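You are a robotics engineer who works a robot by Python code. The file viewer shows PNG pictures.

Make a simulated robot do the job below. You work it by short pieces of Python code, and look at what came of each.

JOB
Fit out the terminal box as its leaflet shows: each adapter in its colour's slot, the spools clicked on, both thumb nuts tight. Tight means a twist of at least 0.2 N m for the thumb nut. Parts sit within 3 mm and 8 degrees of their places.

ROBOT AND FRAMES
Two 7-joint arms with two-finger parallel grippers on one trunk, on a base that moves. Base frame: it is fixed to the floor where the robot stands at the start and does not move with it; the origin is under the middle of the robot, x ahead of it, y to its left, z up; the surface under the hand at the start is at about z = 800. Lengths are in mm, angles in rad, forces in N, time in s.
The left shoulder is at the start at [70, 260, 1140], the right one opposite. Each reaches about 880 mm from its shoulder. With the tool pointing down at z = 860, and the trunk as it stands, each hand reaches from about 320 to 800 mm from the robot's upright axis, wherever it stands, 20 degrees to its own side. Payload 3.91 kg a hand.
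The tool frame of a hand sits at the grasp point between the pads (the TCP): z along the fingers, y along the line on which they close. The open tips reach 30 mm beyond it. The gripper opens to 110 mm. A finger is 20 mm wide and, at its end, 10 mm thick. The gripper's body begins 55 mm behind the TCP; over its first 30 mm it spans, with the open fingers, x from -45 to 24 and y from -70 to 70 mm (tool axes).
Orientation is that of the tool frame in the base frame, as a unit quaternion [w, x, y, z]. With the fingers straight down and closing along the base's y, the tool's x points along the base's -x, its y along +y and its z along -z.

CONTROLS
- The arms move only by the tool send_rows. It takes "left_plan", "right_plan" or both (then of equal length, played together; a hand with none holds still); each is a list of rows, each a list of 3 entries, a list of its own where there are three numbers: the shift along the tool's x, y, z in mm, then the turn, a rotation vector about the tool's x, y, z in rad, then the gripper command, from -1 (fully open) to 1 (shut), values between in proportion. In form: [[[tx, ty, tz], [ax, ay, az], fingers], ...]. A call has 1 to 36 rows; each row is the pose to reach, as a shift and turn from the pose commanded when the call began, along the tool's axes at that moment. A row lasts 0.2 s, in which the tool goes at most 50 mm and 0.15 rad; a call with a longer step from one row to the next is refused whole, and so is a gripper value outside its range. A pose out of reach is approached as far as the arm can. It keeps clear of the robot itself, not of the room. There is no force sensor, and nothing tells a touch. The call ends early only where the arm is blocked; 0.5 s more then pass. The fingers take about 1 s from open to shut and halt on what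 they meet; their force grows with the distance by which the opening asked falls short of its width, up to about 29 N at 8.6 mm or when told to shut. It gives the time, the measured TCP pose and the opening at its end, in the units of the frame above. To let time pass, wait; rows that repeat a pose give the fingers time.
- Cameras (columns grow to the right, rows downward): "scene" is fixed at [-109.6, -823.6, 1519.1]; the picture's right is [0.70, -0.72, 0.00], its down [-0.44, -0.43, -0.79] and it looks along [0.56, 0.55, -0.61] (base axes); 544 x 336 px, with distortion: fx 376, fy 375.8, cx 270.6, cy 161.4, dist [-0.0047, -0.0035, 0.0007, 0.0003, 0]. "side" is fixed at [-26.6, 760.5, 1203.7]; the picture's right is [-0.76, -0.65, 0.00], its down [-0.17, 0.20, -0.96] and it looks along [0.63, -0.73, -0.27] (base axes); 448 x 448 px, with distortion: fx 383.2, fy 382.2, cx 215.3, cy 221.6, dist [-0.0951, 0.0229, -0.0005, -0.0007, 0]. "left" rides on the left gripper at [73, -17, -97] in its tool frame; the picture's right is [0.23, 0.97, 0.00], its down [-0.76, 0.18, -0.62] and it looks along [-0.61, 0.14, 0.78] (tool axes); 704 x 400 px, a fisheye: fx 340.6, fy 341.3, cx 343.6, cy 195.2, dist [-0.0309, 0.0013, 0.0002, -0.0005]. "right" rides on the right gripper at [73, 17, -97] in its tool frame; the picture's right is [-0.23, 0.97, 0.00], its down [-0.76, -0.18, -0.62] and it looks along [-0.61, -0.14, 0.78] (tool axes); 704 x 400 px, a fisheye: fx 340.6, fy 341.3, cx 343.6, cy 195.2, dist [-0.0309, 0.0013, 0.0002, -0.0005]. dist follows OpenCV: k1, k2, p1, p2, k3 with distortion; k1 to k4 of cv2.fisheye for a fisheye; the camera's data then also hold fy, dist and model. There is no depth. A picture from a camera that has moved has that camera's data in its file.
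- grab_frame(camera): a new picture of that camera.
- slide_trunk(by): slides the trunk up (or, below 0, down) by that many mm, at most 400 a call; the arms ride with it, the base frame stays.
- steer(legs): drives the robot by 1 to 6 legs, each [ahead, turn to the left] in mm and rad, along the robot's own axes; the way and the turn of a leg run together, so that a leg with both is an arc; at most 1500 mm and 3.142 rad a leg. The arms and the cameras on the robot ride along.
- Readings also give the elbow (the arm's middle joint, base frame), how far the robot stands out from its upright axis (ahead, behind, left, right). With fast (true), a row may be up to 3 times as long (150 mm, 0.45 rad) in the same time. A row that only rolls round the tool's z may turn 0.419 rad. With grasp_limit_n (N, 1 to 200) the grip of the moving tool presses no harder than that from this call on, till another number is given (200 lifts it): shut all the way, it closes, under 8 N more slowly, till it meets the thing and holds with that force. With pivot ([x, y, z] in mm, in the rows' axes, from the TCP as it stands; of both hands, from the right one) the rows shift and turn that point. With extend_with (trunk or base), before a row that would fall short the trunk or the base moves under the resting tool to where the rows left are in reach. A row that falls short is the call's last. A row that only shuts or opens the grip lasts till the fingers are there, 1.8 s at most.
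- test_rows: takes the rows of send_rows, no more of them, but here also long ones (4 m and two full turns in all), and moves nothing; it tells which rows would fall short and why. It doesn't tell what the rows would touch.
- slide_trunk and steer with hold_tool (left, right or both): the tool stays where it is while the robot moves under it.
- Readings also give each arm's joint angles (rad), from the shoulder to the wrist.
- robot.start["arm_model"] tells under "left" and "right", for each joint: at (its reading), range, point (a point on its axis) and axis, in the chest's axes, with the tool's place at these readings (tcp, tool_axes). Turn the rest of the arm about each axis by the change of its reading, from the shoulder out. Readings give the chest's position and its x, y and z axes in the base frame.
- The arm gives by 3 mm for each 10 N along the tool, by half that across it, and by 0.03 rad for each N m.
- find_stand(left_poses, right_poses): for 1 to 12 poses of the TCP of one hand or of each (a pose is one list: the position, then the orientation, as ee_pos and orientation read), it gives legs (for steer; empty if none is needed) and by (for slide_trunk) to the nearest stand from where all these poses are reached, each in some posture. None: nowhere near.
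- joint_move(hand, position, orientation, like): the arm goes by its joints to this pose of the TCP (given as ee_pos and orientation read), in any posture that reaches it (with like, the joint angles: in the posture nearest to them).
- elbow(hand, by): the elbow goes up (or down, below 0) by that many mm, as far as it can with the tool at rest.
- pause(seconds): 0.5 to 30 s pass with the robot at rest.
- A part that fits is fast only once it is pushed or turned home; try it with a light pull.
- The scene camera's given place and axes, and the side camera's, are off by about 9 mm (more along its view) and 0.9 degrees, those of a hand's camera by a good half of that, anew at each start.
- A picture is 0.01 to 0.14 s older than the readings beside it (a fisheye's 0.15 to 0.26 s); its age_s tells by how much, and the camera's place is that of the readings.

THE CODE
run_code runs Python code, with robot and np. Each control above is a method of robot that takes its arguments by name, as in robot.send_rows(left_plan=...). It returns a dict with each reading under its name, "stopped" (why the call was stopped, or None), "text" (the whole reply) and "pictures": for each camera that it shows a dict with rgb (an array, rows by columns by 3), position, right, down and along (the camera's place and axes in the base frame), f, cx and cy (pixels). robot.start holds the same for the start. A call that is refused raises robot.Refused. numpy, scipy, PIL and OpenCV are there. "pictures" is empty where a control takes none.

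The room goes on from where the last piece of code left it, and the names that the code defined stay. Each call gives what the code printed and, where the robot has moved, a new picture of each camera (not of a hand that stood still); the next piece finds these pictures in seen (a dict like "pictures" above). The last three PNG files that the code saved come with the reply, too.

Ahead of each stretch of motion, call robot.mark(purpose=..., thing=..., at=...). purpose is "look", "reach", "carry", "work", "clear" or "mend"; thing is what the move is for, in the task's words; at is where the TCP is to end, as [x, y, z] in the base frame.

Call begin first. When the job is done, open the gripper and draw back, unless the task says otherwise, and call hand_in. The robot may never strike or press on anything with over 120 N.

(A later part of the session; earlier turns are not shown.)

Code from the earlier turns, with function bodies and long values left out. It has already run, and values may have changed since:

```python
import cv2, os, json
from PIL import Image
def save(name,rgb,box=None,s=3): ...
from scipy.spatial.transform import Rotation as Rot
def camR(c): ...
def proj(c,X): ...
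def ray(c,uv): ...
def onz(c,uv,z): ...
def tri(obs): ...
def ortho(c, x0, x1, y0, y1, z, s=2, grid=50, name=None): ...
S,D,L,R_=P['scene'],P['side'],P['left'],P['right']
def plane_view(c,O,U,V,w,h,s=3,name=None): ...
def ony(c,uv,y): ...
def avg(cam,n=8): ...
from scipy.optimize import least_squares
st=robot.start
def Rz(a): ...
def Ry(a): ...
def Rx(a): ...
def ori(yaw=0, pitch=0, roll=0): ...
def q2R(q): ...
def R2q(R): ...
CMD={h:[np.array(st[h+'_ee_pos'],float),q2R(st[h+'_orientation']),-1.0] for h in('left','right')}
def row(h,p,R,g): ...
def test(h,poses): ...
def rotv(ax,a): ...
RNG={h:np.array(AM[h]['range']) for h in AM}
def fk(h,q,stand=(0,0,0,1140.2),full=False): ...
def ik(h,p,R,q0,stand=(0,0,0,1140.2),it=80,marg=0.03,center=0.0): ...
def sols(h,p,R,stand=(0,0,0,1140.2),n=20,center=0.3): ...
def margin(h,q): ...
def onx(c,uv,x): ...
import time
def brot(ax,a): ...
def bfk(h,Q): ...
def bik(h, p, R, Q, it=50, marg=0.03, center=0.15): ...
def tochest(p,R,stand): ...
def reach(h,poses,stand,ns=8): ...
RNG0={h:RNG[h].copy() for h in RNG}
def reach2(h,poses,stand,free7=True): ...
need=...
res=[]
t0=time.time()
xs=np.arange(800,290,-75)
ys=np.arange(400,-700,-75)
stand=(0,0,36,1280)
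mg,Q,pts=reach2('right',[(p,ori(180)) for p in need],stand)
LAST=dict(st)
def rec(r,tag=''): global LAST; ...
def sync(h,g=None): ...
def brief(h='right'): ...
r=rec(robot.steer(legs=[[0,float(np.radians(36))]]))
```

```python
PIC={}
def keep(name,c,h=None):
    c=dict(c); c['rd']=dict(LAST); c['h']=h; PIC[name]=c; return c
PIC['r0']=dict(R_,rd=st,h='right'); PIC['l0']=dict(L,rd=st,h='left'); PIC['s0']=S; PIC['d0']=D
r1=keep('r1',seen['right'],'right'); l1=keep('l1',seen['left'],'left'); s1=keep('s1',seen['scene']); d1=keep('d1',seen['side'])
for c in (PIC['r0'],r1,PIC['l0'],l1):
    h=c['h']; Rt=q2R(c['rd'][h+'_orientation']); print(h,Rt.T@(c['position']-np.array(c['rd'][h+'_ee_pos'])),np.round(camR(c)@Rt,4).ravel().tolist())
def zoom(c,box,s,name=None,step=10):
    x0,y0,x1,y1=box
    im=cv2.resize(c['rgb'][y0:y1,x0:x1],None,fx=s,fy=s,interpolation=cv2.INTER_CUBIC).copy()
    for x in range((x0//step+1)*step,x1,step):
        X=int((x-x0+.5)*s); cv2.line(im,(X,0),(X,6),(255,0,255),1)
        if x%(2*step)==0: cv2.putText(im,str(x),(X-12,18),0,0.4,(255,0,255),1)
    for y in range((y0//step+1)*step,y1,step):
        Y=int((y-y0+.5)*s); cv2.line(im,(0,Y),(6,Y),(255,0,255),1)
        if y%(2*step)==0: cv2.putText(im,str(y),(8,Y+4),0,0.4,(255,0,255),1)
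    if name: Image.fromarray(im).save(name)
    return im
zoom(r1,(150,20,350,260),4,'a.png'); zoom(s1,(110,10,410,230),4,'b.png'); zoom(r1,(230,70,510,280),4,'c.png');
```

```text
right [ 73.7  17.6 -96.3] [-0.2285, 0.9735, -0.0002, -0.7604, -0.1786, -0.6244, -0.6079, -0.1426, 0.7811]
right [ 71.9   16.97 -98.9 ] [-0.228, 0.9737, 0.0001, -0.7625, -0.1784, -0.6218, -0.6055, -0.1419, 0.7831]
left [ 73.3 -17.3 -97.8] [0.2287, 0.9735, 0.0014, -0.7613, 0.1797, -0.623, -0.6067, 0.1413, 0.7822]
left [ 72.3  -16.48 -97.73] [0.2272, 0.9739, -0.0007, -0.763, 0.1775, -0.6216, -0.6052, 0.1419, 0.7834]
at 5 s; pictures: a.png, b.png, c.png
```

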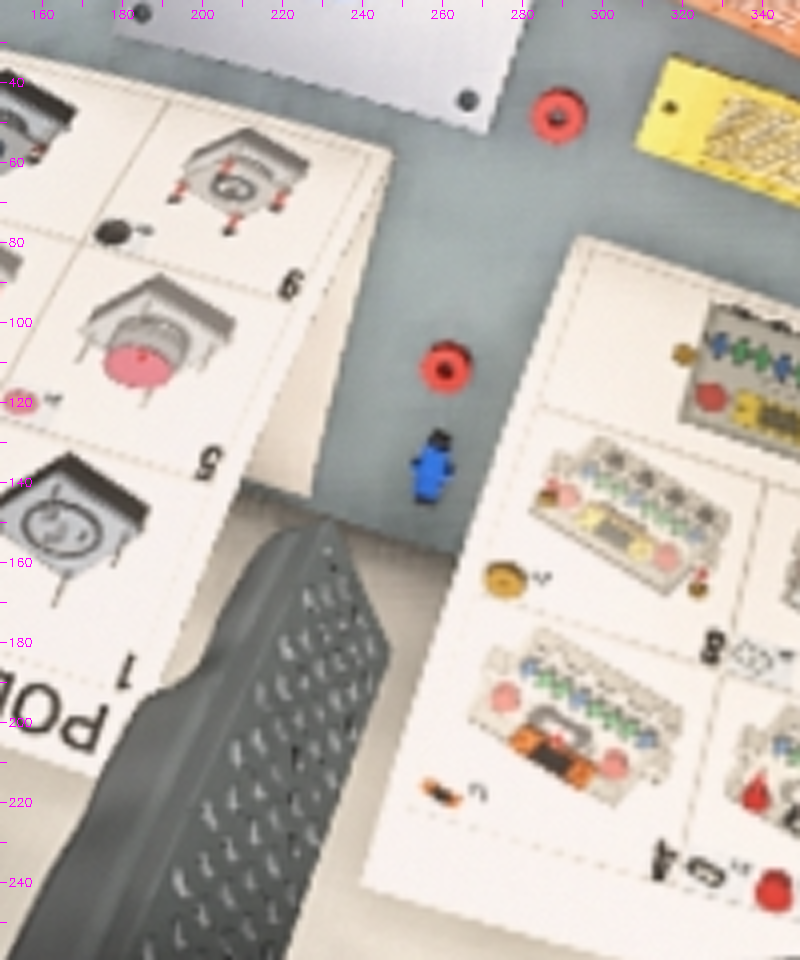

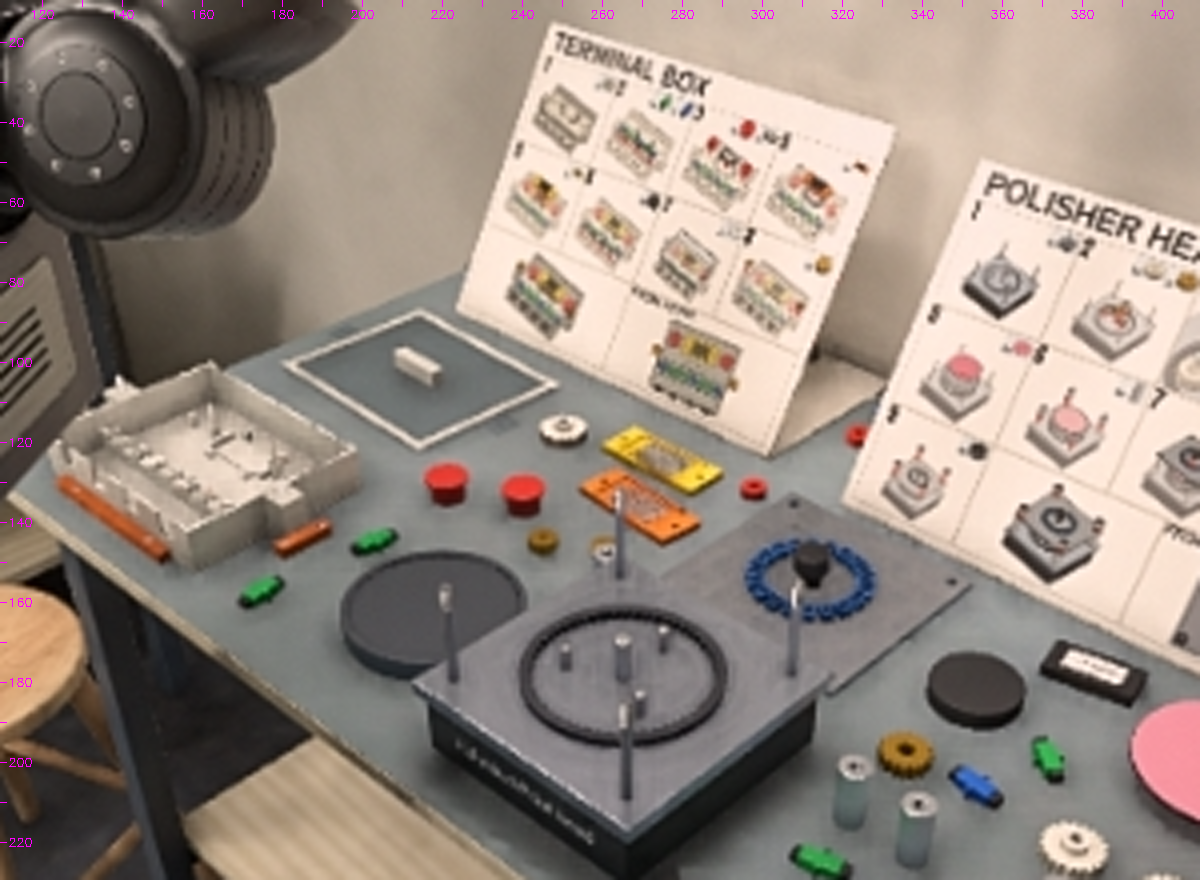

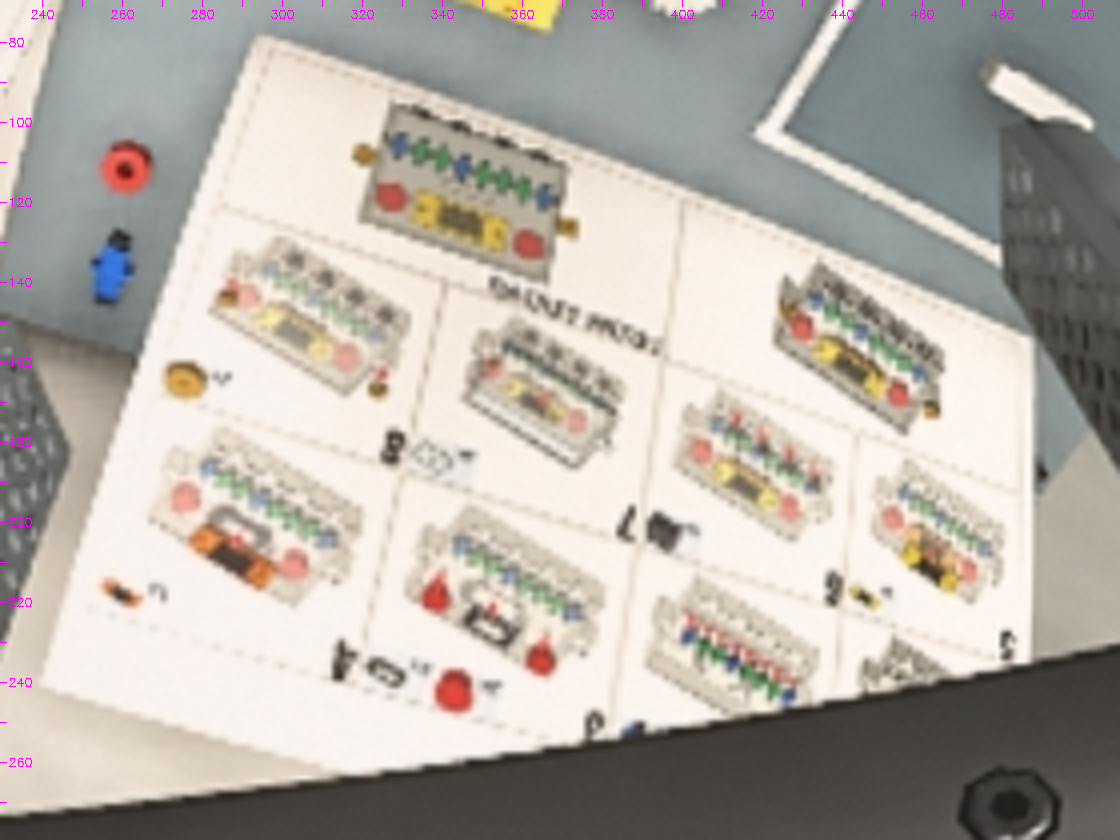

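```python
def lookat_mount(pos):
    a=np.array([0,0,-3.0])-pos; a/=np.linalg.norm(a)
    return a
MNT={}
for h,sg in(('right',1),('left',-1)):
    M=np.array([[-0.2283*sg,0.9736,0],[-0.7618,-0.1786*sg,-0.6226],[-0.6062,-0.1421*sg,0.7825]]); u,_,vt=np.linalg.svd(M)
    MNT[h]=(np.array([72.8,17.07*sg,-97.4]),u@vt)
def camat(h,p,R):
    c=dict(PIC['r0' if h=='right' else 'l0']); t,M=MNT[h]; A=M@R.T
    c.update(position=np.asarray(p)+R@t,right=A[0],down=A[1],along=A[2]); return c
def path(h,wps,v=200,w=0.65,rad=40,ease=True):
    # wps: list of (p,R,g[,v]); corners rounded; returns list of (p,R,g), one per 0.2 s
    K=[(CMD[h][0],CMD[h][1],CMD[h][2],v)]+[(np.asarray(a[0],float),a[1],a[2],a[3] if len(a)>3 else v) for a in wps]
    ps=[K[0][0]];Rs=[Rot.from_matrix(K[0][1]).as_quat()];gs=[K[0][2]];dt=0.01
    for a,b in zip(K[:-1],K[1:]):
        rv=Rot.from_matrix(a[1].T@b[1]).as_rotvec()
        roll=np.linalg.norm(rv[:2])<1e-3 and np.linalg.norm(b[0]-a[0])<1e-3
        T=max(np.linalg.norm(b[0]-a[0])/b[3],np.linalg.norm(rv)/w,0.02); n=int(np.ceil(T/dt))
        for s in np.arange(1,n+1)/n:
            ps.append(a[0]+(b[0]-a[0])*s); Rs.append((Rot.from_matrix(a[1])*Rot.from_rotvec(rv*s)).as_quat()); gs.append(a[2]+(b[2]-a[2])*s)
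    ps=np.array(ps);Rs=np.array(Rs);gs=np.array(gs)
    for i in range(1,len(Rs)):
        if Rs[i]@Rs[i-1]<0: Rs[i]*=-1
    k=max(1,int(rad/v/dt))
    def sm(A):
        A=np.concatenate([np.repeat(A[:1],k,0),A,np.repeat(A[-1:],k,0)]); c=np.cumsum(np.concatenate([A[:1]*0,A]),0); return (c[k:]-c[:-k])/k
    ps,Rs,gs=sm(ps),sm(Rs),sm(gs)
    n=int(np.ceil((len(ps)-1)*dt/0.2-1e-6)); idx=np.round(np.arange(1,n+1)/n*(len(ps)-1)).astype(int)
    out=[(ps[i],Rot.from_quat(Rs[i]).as_matrix(),float(np.clip(gs[i],-1,1))) for i in idx]
    out[-1]=(K[-1][0],K[-1][1],float(K[-1][2]))
    return out
def check(h,pl):
    return robot.test_rows(**{h+'_plan':[row(h,*a) for a in pl]})['text']
def play(h,pl,name=None,**kw):
    for i in range(0,len(pl),36):
        part=pl[i:i+36]
        r=rec(robot.send_rows(**{h+'_plan':[row(h,*a) for a in part]},**kw))
        CMD[h]=[np.array(part[-1][0],float),part[-1][1],part[-1][2]]
        if r['stopped']:
            print('STOPPED',r['text']); break
    brief(h)
    if name: snap(name,h)
    return r
def snap(name,h='right',n=3):
    ims=[]
    for i in range(n):
        c=robot.grab_frame(camera=h)['pictures'][h]; ims.append(c['rgb'].astype(np.float32))
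    c=dict(c); c['rgb']=np.clip(np.mean(ims,0)+.5,0,255).astype(np.uint8)
    c=keep(name,c,h if h in CMD else None)
    if h in CMD: c['cmd']=[np.copy(a) for a in CMD[h]]
    return c
def move(h,wps,name=None,v=200,w=0.65,rad=40,dry=False,**kw):
    pl=path(h,wps,v,w,rad)
    t=check(h,pl[:36])
    if dry or 'every row is in reach' not in t:
        print(len(pl),'rows:',t); return None
    return play(h,pl,name,**kw)
def G(wd): return float(np.clip(1-2*wd/110,-1,1))
sync('left');sync('right')
CMD['left'][1]=ori(35.9); CMD['right'][1]=ori(35.9)
pk=np.array([420,545,985.]); Rk=ori(-82,28)
c=camat('left',pk,Rk); print(c['position'],proj(c,[(340,130,850),(510,130,850),(340,335,800),(510,335,800),(866,359,810),(430,230,950)]))
move('left',[(pk,Rk,-1)],dry=True)
stand=(0,1,35.9,1269.5)
mg,Q,pts=reach2('right',[((425,150,960),ori(90)),((470,230,950),ori(180)),((455,45,900),ori(180))],stand); print(mg,Q)
print('posts',tri([(s1,(110+620/4,10+492/4)),(D,(150+548/4,200+30/4))]),tri([(s1,(110+445/4,10+587/4)),(D,(150+762/4,200+58/4))]))
print('box top corners',tri([(s1,(110+213/4,10+362/4)),(D,(150+0/4,200+432/4))]),tri([(s1,(110+358/4,10+447/4)),(D,(150+281/4,200+294/4))]),tri([(s1,(110+183/4,10+528/4)),(D,(150+533/4,200+370/4))]))
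```

```text
[ 387.79  651.56 1036.82] [[219.15 197.06]
 [319.34 220.53]
 [233.43  94.41]
 [371.5  132.63]
 [567.58 199.4 ]
 [269.99 258.42]]
18 rows: every row is in reach
[0.32 0.31 0.28] [[ 1.75  0.29 -2.01  2.06 -1.15 -0.02  2.35]
 [ 1.7   0.17 -2.    1.65 -1.16  0.1   0.53]
 [ 1.57  0.59 -2.02  2.18 -1.19 -0.25  0.6 ]]
posts (array([ 512.33, -197.59,  941.03]), [array([ 0.8, -2.4]), array([1.3, 2. ])]) (array([ 351.07, -202.69,  946.95]), [array([ 1.1, -2.3]), array([1.6, 1.9])])
box top corners (array([503.46, 333.27, 839.89]), [array([ 0.3, -0.8]), array([0.9, 1.3])]) (array([506.41, 115.1 , 840.85]), [array([ 0.4, -1. ]), array([0.9, 1.3])]) (array([335.29, 112.88, 843.88]), [array([ 0.7, -1.2]), array([1.4, 1.6])])
at 5 s; pictures: scene, side
```

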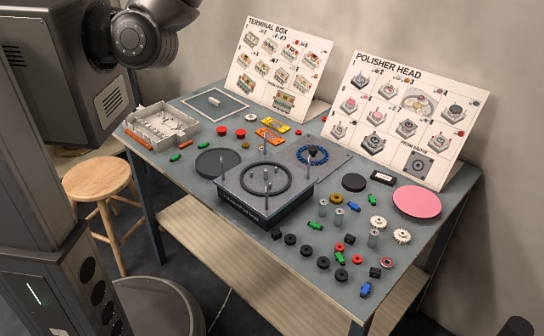

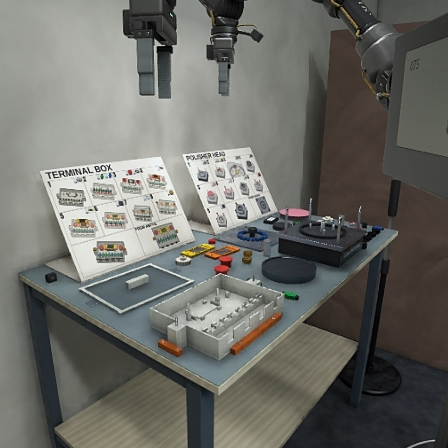

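```python
pk=np.array([425,545,975.]); Rk=ori(-90,32)
robot.mark(purpose='clear',thing='left hand, out of the way beside the terminal box',at=pk.tolist())
move('left',[(pk,Rk,-1)],'l2')
zoom(PIC['l2'],(200,40,460,260),5,'a.png');
```

```text
left t 9.2 stop None p [424.2 543.6 975.8] dp [-0.8 -1.4  0.8] drot(deg) [-0.18  0.07  0.23] w 110.0 q [1.616, 0.105, -2.569, 0.581, -0.606, 1.36, 0.401] elb [196.7, 492.0, 1265.2] chest [-0.4, -0.2, 1271.2]
at 9 s; pictures: scene, left, side, a.png
```

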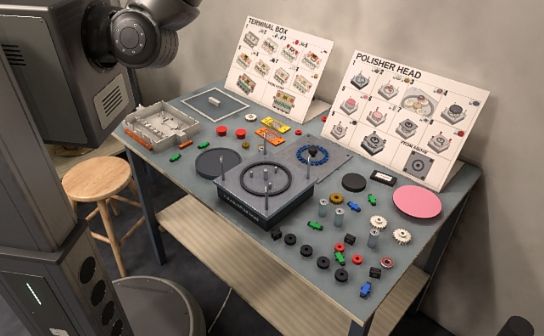

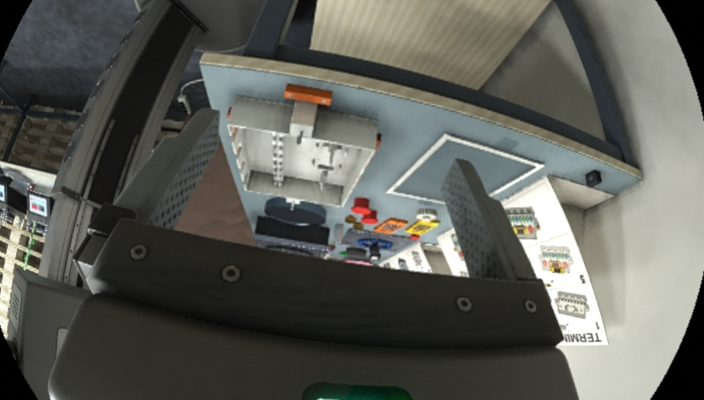

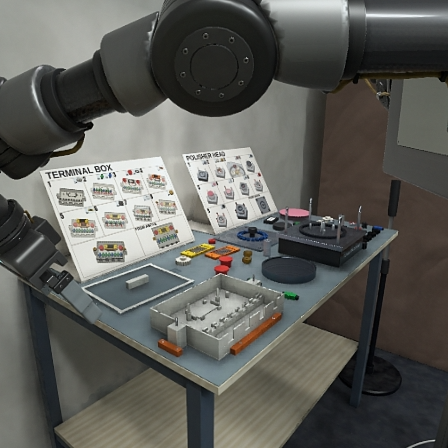

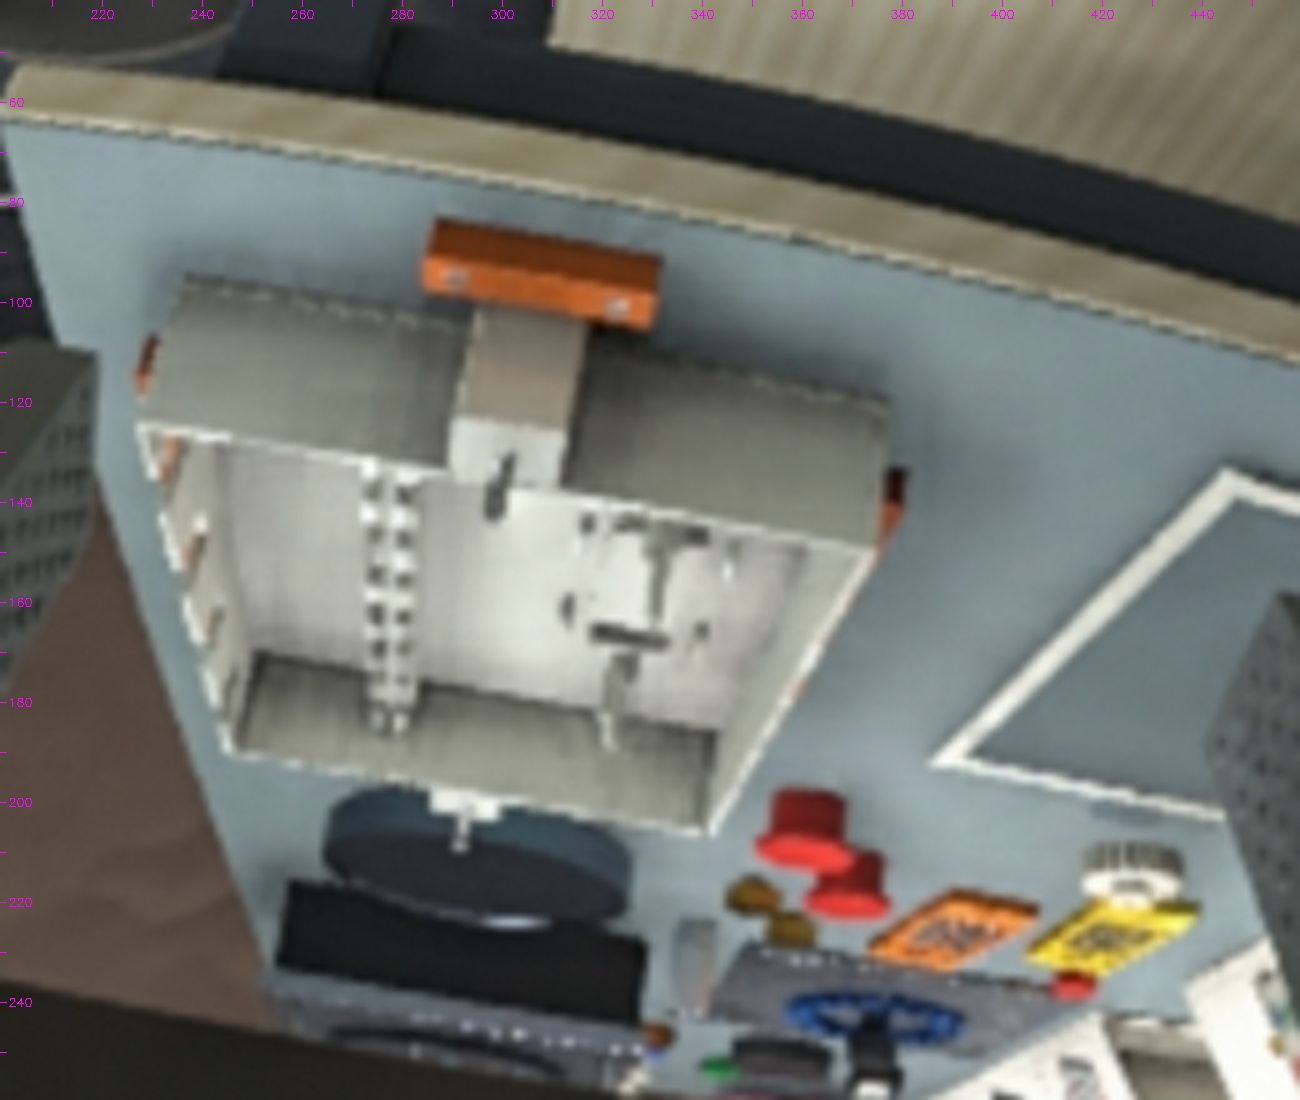

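```python
stand=(0,0.5,35.9,1270.5)
qa=np.array(LAST['right_joint angles']); qb=np.array([1.75,0.29,-2.01,2.06,-1.15,-0.02,2.35])
for s in np.linspace(0,1,11):
    p,R,pts,ax=fk('right',qa+(qb-qa)*s,stand,True); print(round(s,1),p,R[:,2],pts[3])
print(test('right',[((425,150,970),ori(90))]))
```

```text
0.0 [ 629.99  -57.01 1280.79] [ 0. -0. -1.] [ 451.46 -241.77 1553.6 ]
0.1 [ 650.78 -167.94 1261.53] [ 0.03  0.11 -0.99] [ 434.2  -342.62 1522.27]
0.2 [ 646.24 -237.57 1199.63] [ 0.    0.24 -0.97] [ 423.38 -419.1  1459.56]
0.3 [ 628.89 -249.06 1115.57] [-0.06  0.37 -0.93] [ 426.47 -461.33 1377.7 ]
0.4 [ 604.19 -204.21 1035.61] [-0.17  0.47 -0.87] [ 446.29 -464.64 1293.05]
0.5 [ 571.36 -121.15  979.28] [-0.29  0.51 -0.81] [ 480.22 -430.38 1222.38]
0.6 [528.69 -26.19 951.99] [-0.4   0.49 -0.78] [ 520.89 -365.34 1179.14]
0.7 [479.68  56.52 946.  ] [-0.47  0.39 -0.8 ] [ 558.06 -280.13 1170.72]
0.8 [435.6  112.78 948.51] [-0.43  0.25 -0.87] [ 581.08 -186.94 1197.25]
0.9 [412.48 140.93 951.93] [-0.28  0.1  -0.96] [ 581.34  -97.2  1252.12]
1.0 [423.38 148.73 960.68] [-0. -0. -1.] [ 553.99  -19.77 1323.85]
right hand would fall short: row 1 (row 1: joint 1, 2 at its end (1 is at the shoulder); short by 139.0 mm and 0.297 rad; another posture of the arm reaches the last pose; with extend_with the robot looks for a place from which the rows are in reach)
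at 9 s; pictures: scene, side
```

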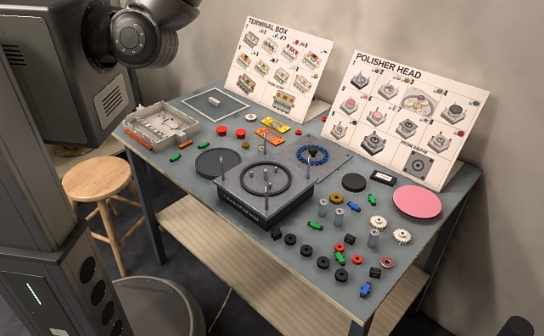

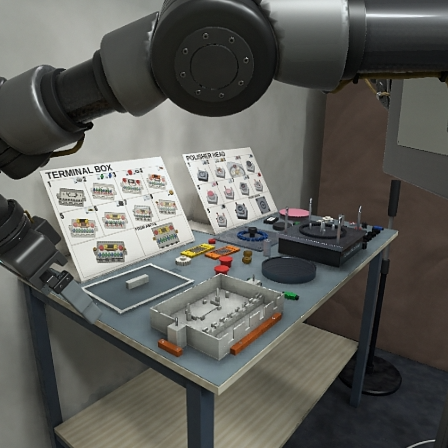

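```python
pA=np.array([430,140,1005.]); RA=ori(90)
mg,Q,pts=reach2('right',[(pA,RA)],stand); print(mg,Q)
robot.mark(purpose='reach',thing='green adapter (passing over the terminal box)',at=pA.tolist())
r=rec(robot.joint_move(hand='right',position=pA.tolist(),orientation=[float(v) for v in R2q(RA)],like=[float(v) for v in Q[0]]))
CMD['right']=[pA,RA,-1.0]; brief()
c=snap('r2'); zoom(c,(220,0,480,260),5,'a.png');
```

```text
[0.32] [[ 1.87  0.33 -2.    2.12 -1.15  0.07  2.38]]
right t 14.7 stop None p [ 429.8  139.6 1005.6] dp [-0.2 -0.4  0.6] drot(deg) [ 0.    0.   -0.16] w 110.3 q [1.881, 0.323, -2.011, 2.126, -1.133, 0.079, 2.382] elb [550.8, -39.3, 1369.5] chest [-0.2, -0.2, 1269.0]
at 15 s; pictures: scene, right, side, a.png
```

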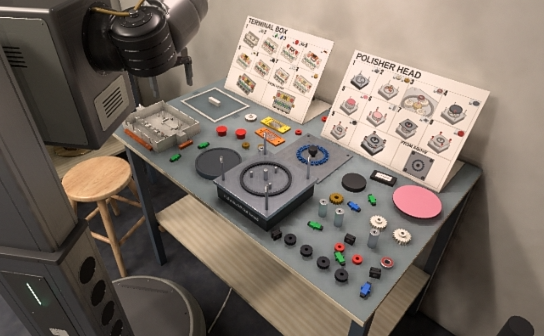

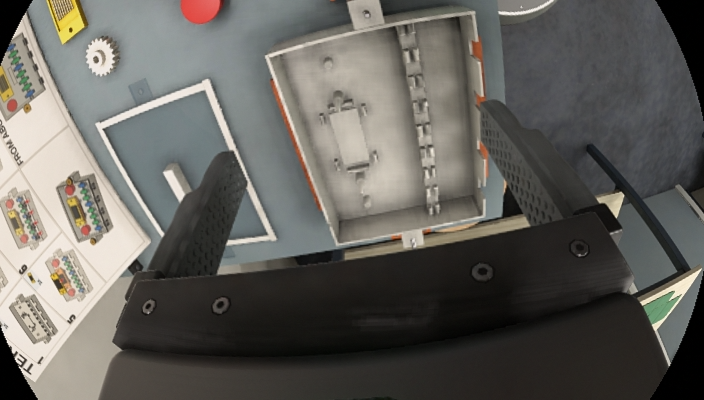

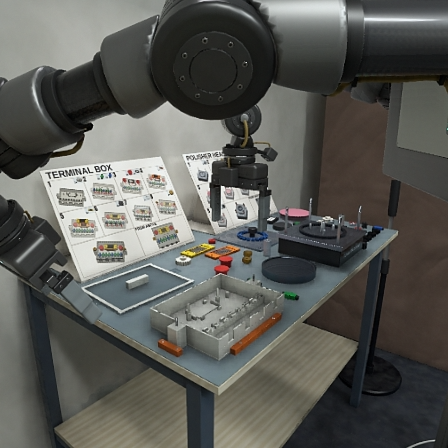

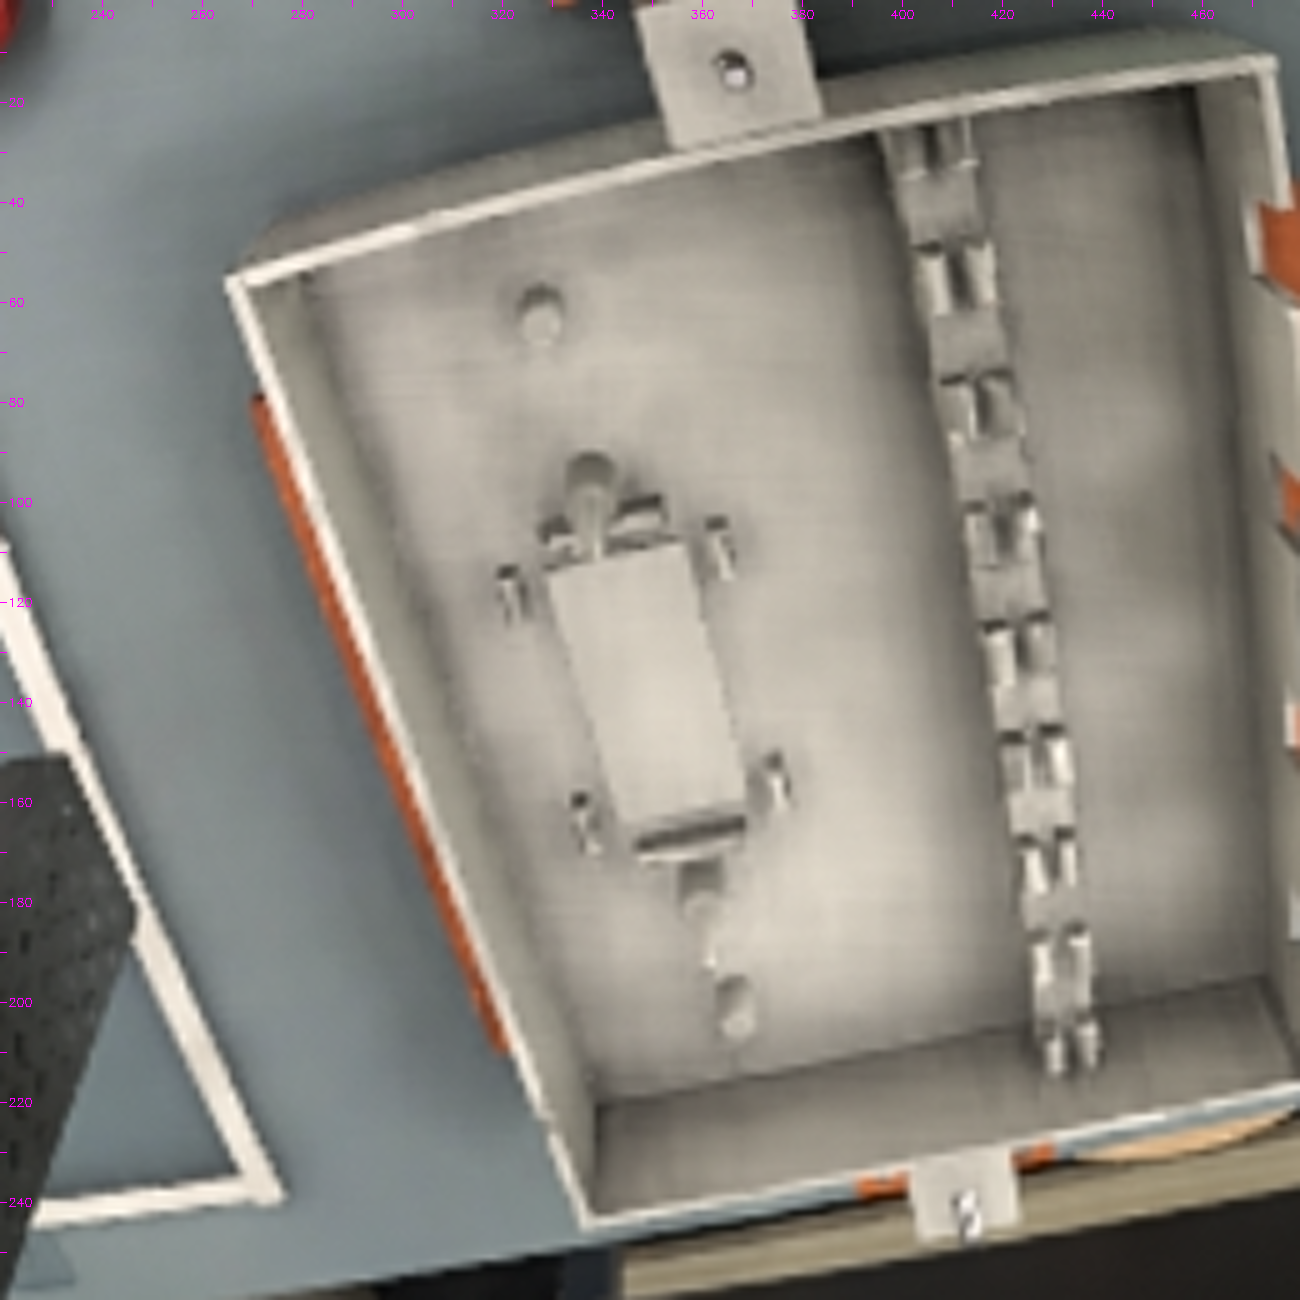

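```python
pB=np.array([425,185,905.]); RB=ori(180)
robot.mark(purpose='look',thing='adapter slots of the terminal box',at=pB.tolist())
move('right',[(pB,RB,G(75))],'r3')
c=PIC['r3']; zoom(c,(120,0,600,270),3,'a.png'); zoom(c,(220,90,480,230),5,'b.png');
```

```text
right t 18.5 stop None p [423.8 185.5 904.8] dp [-1.2  0.5 -0.2] drot(deg) [-0.34  0.   -0.23] w 75.2 q [1.721, 0.14, -2.201, 1.869, -0.949, -0.023, 0.731] elb [531.9, 25.0, 1307.3] chest [0.5, 1.2, 1271.5]
at 19 s; pictures: scene, right, side, a.png, b.png
```

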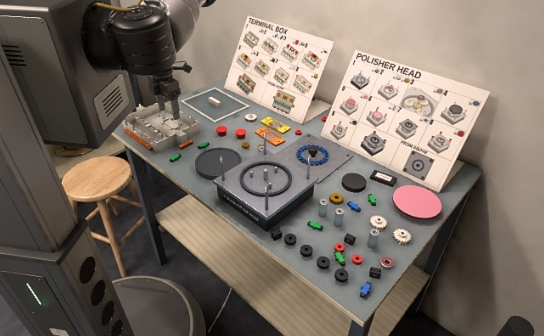

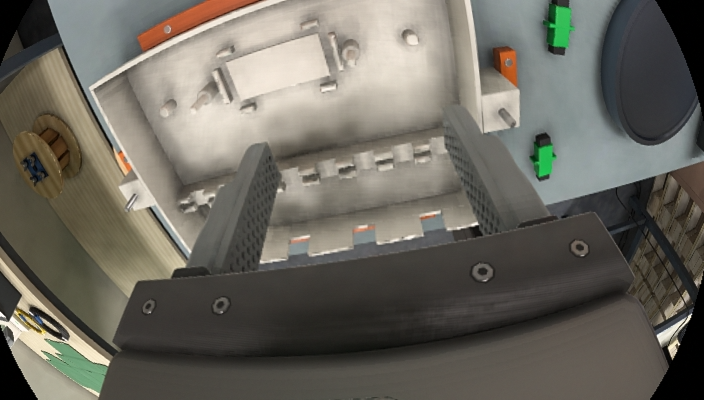

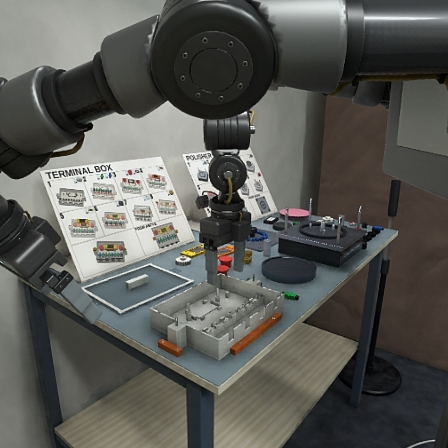

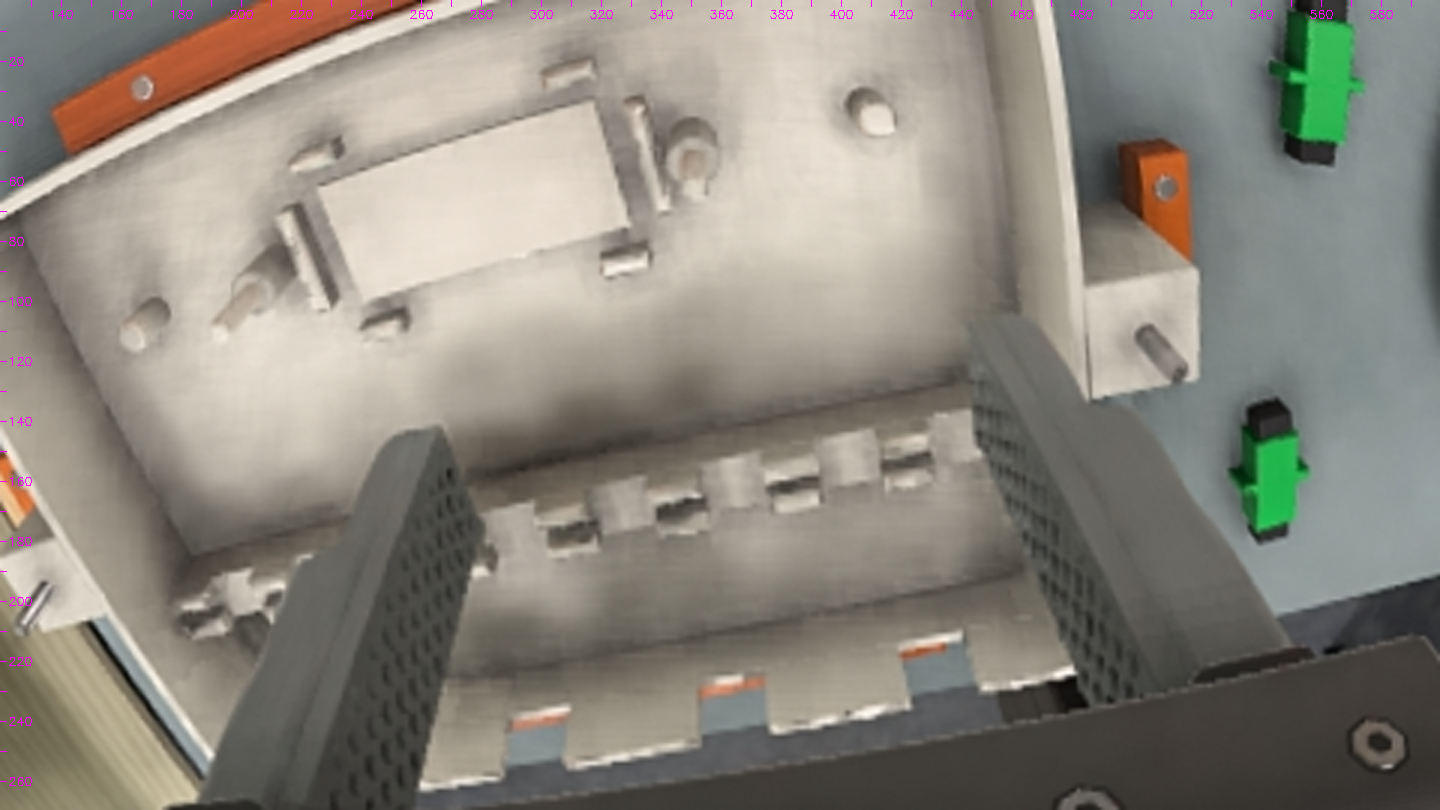

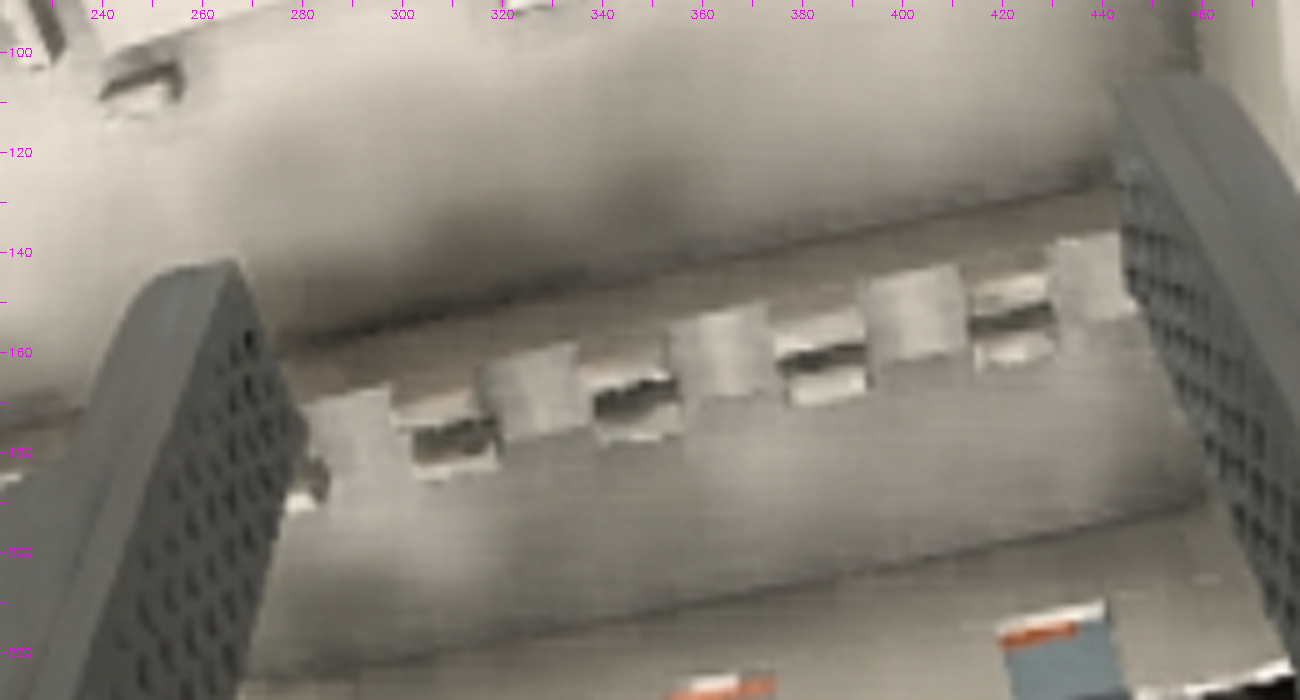

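```python
CAL={'right':np.zeros(6),'left':np.zeros(6)}
def toolpose(c):
    t,M=MNT[c['h']]; A=camR(c); u,_,vt=np.linalg.svd(A); A=u@vt
    R=A.T@M; return np.asarray(c['position'])-R@t,R
def cc(c,cal=None,dp=None):
    # calibrated camera; dp = correction of the tool pose (mm, rad, base axes)
    if c.get('h') is None: return c
    cal=CAL[c['h']] if cal is None else cal
    p,R=toolpose(c); t,M=MNT[c['h']]
    if dp is None: dp=c.get('dp')
    if dp is not None: p=p+dp[:3]; R=Rot.from_rotvec(dp[3:]).as_matrix()@R
    A=M@Rot.from_rotvec(cal[3:]).as_matrix().T@R.T
    o=dict(c); o.update(position=p+R@(t+cal[:3]),right=A[0],down=A[1],along=A[2],tp=p,tR=R); return o
for n in('r0','r1','r2','r3'):
    c=PIC[n]; p,R=toolpose(c); print(n,p,p-np.array(c['rd']['right_ee_pos']),np.degrees(Rot.from_matrix(R@q2R(c['rd']['right_orientation']).T).as_rotvec()), (p-c['cmd'][0],np.degrees(Rot.from_matrix(R@c['cmd'][1].T).as_rotvec())) if 'cmd' in c else '')
def montage(items,name,half=14,s=9,cols=5):
    tiles=[]
    for c,uv,lab in items:
        u,v=uv; M=np.array([[1/s,0,u-(half*s-0.5)/s],[0,1/s,v-(half*s-0.5)/s]])
        im=cv2.warpAffine(c['rgb'],M,(2*half*s,2*half*s),flags=cv2.INTER_CUBIC|cv2.WARP_INVERSE_MAP)
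        lo,hi=np.percentile(im,(1,99.5)); im=np.clip((im-lo)*255./max(hi-lo,40),0,255).astype(np.uint8).copy()
        m=half*s
        for d in((1,0),(-1,0),(0,1),(0,-1)): cv2.line(im,(m+d[0]*4,m+d[1]*4),(m+d[0]*s*2,m+d[1]*s*2),(255,0,255),1)
        cv2.putText(im,lab,(3,14),0,0.5,(255,255,0),1); cv2.rectangle(im,(0,0),(2*m-1,2*m-1),(0,0,0),1); tiles.append(im)
    while len(tiles)%cols: tiles.append(np.zeros_like(tiles[0]))
    Image.fromarray(np.vstack([np.hstack(tiles[i:i+cols]) for i in range(0,len(tiles),cols)])).save(name)
zoom(PIC['r1'],(150,130,270,290),7,'a.png'); zoom(PIC['r2'],(460,80,600,240),7,'b.png')
c=cc(PIC['r0'])
for y in(-55.15,55.15):
    print([proj(c,c['tp']+c['tR']@np.array([x,y,30])) for x in(10,-10)])
OBS={'studR':{'r2':(366.5,13.9),'r3':(512.8,123.8)},'studL':{'r2':(413.1,245.1),'r3':(126.8,208.8)},'pad1':{'r2':(329.3,114.1),'r3':(317.5,33.2)},'pad2':{'r2':(356.5,107.7),'r3':(329.5,74.8)},'pad3':{'r2':(343.5,164.5),'r3':(225.2,61.2)},'pad4':{'r2':(368.5,159.5),'r3':(240.2,100.2)},'pegR':{'r2':(328.1,64.5),'r3':(411.8,39.5)},'pegL':{'r2':(367.1,203.5),'r3':(163.8,112.2)},'cFL':{'r2':(336.5,245.1),'r3':(90.5,91)}}
for k,o in OBS.items(): print(k,tri([(PIC[n],uv) for n,uv in o.items()]))
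```

```text
r0 [ 477.11 -416.42 1151.27] [-0.69  0.48 -0.93] [-0.02 -0.13 -0.02] 
r1 [ 631.09  -57.78 1282.43] [0.69 0.42 1.43] [-0.03  0.05  0.02] 
r2 [ 430.68  139.66 1005.35] [ 0.88  0.06 -0.25] [0.05 0.06 0.07] (array([ 0.68, -0.34,  0.35]), array([ 0.05,  0.06, -0.09]))
r3 [424.36 185.45 904.8 ] [ 0.56 -0.05  0.  ] [0.23 0.11 0.09] (array([-0.64,  0.45, -0.2 ]), array([-0.12,  0.11, -0.14]))
[array([221.57, 154.61]), array([238.13, 188.33])]
[array([466.04, 103.84]), array([467.96, 143.89])]
studR (array([407.72, 101.11, 857.37]), [array([-3.9, -2.1]), array([-3.3,  4.7])])
studL (array([401.01, 350.01, 847.94]), [array([-0.1, -0.7]), array([-0.8,  0.6])])
pad1 (array([460.49, 193.92, 807.79]), [array([-3.5, -2.2]), array([-3.5,  5.8])])
pad2 (array([433.69, 193.75, 806.73]), [array([-3. , -2.4]), array([-3.4,  5. ])])
pad3 (array([460.31, 254.27, 804.46]), [array([-2.5, -2.7]), array([-3.8,  5. ])])
pad4 (array([433.14, 253.29, 806.24]), [array([-2.1, -2.6]), array([-3.4,  4.2])])
pegR (array([448.17, 143.22, 818.64]), [array([-3.8, -1.9]), array([-3.2,  5.5])])
pegL (array([444.52, 308.71, 809.2 ]), [array([-1. , -2.2]), array([-2.8,  2.8])])
cFL (array([485.95, 336.41, 837.66]), [array([-0.7, -2.7]), array([-3.8,  3. ])])
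at 19 s; pictures: a.png, b.png
```

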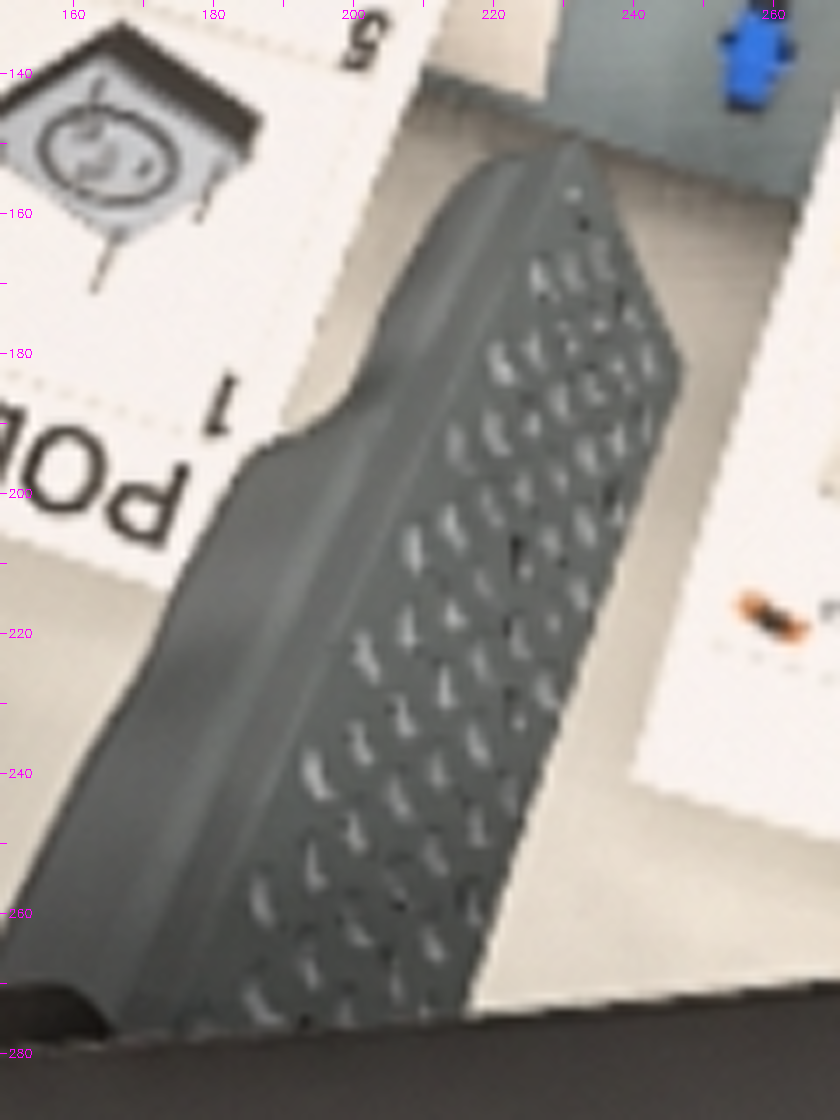

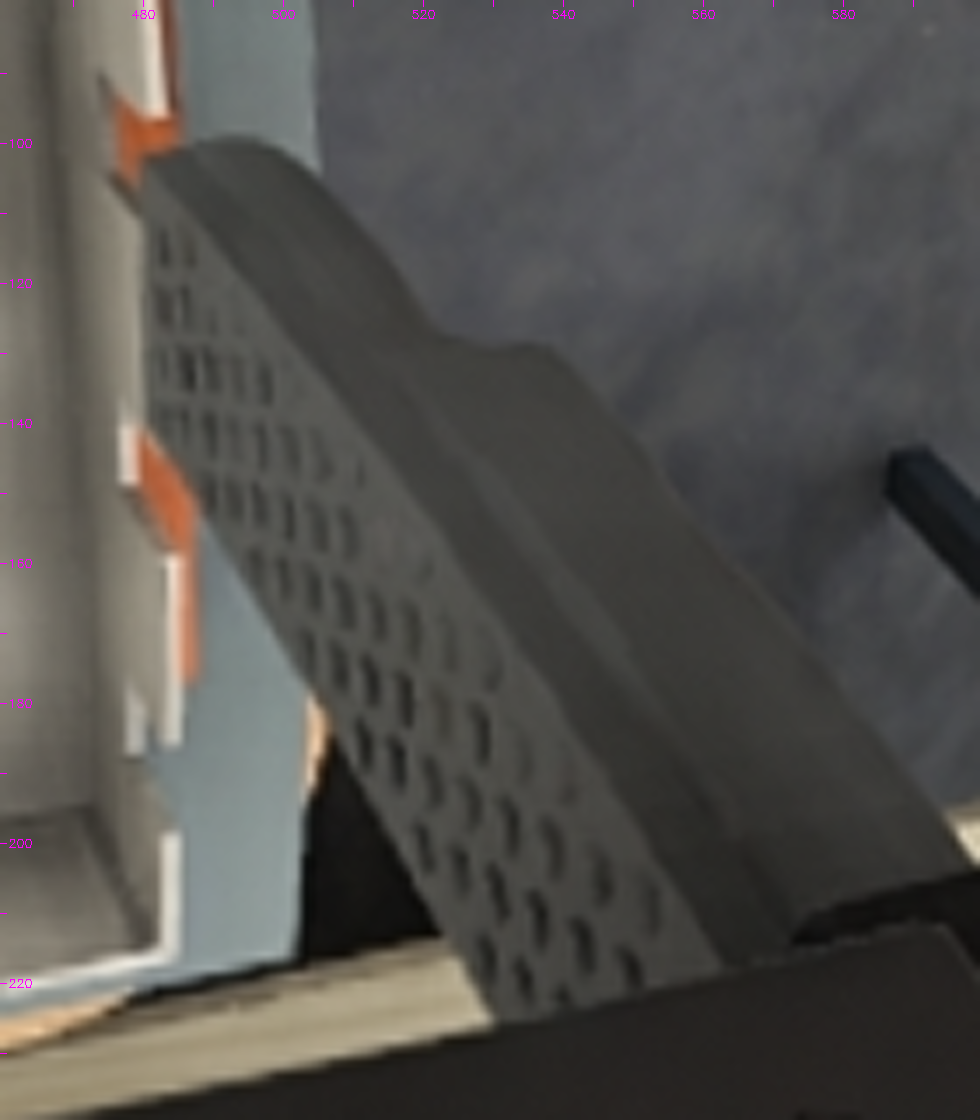

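```python
def prior_dp(c):
    # mean of the camera's pose, the reading and the commanded pose, as a correction of the camera's pose
    p,R=toolpose(c); h=c['h']
    L_=[np.zeros(6),np.r_[np.array(c['rd'][h+'_ee_pos'])-p,Rot.from_matrix(q2R(c['rd'][h+'_orientation'])@R.T).as_rotvec()]]
    return np.mean(L_,0)
FING={'right':[((10,-55.15,30),(232.5,149.5)),((-10,-55.15,30),(247.3,182)),((10,55.15,30),(480,102.5)),((-10,55.15,30),(480.5,141)),
      ((10,-37.6,30),(266.5,141.3)),((-10,-37.6,30),(281.5,175.5)),((10,37.6,30),(442,107)),((-10,37.6,30),(444,147))]}
def ba(h,OBS,zs={},sp=0.4,sr=0.0015):
    names=sorted({n for o in OBS.values() for n in o}); keys=list(OBS)
    X0=np.array([tri([(cc(PIC[n]),uv) for n,uv in OBS[k].items()])[0] for k in keys])
    pr={n:prior_dp(PIC[n]) for n in names}
    x0=np.r_[CAL[h],np.concatenate([pr[n] for n in names]),X0.ravel()]
    sc=np.r_[[sp]*3,[sr]*3]
    def f(x,ret=False):
        cal=x[:6]; r=[cal/np.r_[[4]*3,[0.008]*3]]; X=x[6+6*len(names):].reshape(-1,3); out={}
        for i,n in enumerate(names):
            dp=x[6+6*i:12+6*i]; r.append((dp-pr[n])/sc); c=cc(PIC[n],cal,dp)
            ks=[j for j,k in enumerate(keys) if n in OBS[k]]
            e=proj(c,X[ks])-np.array([OBS[keys[j]][n] for j in ks]); r.append(e.ravel()/0.5); out[n]={keys[j]:np.round(ee,1).tolist() for j,ee in zip(ks,e)}
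        c=cc(PIC[names[0]],cal,np.zeros(6)); F=np.array([a for a,b in FING[h]])
        e=proj(c,c['tp']+F@c['tR'].T)-np.array([b for a,b in FING[h]]); r.append(e.ravel()/1.0); out['fing']=np.round(e,1).tolist()
        for k,(z,s) in zs.items(): r.append([(X[keys.index(k),2]-z)/s])
        return out if ret else np.concatenate(r)
    s=least_squares(f,x0,x_scale='jac',loss='soft_l1',f_scale=2)
    CAL[h]=s.x[:6]; cov=np.linalg.inv(s.jac.T@s.jac)
    print('cal',s.x[:3],np.degrees(s.x[3:6]),'sd',np.sqrt(np.diag(cov))[:3],np.degrees(np.sqrt(np.diag(cov))[3:6]))
    for i,n in enumerate(names): PIC[n]['dp']=s.x[6+6*i:12+6*i]; print(n,(PIC[n]['dp']-pr[n])*np.r_[1,1,1,57.3,57.3,57.3])
    for k,v in f(s.x,True).items(): print(k,v)
    return dict(zip(keys,s.x[6+6*len(names):].reshape(-1,3)))
X=ba('right',OBS)
for k,v in X.items(): print(k,v)
ortho(cc(PIC['r2']),310,520,80,380,822,4,0,'a.png');ortho(cc(PIC['r3']),310,520,0,380,822,4,0,'b.png');
```

```text
cal [-1.3  -7.39 -0.16] [-0.13  0.23 -0.75] sd [0.59 0.86 0.53] [0.25 0.21 0.25]
r2 [-0.26  0.16 -0.01  0.    0.05 -0.09]
r3 [ 0.26 -0.16  0.01  0.01 -0.02  0.1 ]
r2 {'studR': [1.0, 0.5], 'studL': [0.1, 1.2], 'pad1': [-0.2, -0.2], 'pad2': [-0.0, -0.0], 'pad3': [-0.3, -0.3], 'pad4': [-0.1, -0.1], 'pegR': [0.1, 0.0], 'pegL': [0.1, 0.2], 'cFL': [-0.2, -1.1]}
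r3 {'studR': [0.4, -0.6], 'studL': [0.5, -0.3], 'pad1': [-0.1, 0.2], 'pad2': [-0.0, 0.0], 'pad3': [-0.2, 0.2], 'pad4': [-0.0, 0.1], 'pegR': [0.0, -0.0], 'pegL': [0.1, -0.1], 'cFL': [-0.4, 0.2]}
fing [[-0.6, -0.7], [0.3, 1.7], [-0.4, -1.1], [-0.2, 0.5], [0.9, -1.1], [0.0, 1.4], [-1.2, -0.1], [-0.1, 0.4]]
studR [410.3  104.18 856.45]
studL [404.51 342.41 856.84]
pad1 [462.5  197.47 807.29]
pad2 [435.84 196.78 807.29]
pad3 [461.79 255.2  808.73]
pad4 [435.22 253.88 810.78]
pegR [450.56 146.71 816.91]
pegL [446.15 304.25 818.78]
cFL [484.72 323.41 853.05]
at 19 s; pictures: a.png, b.png
```

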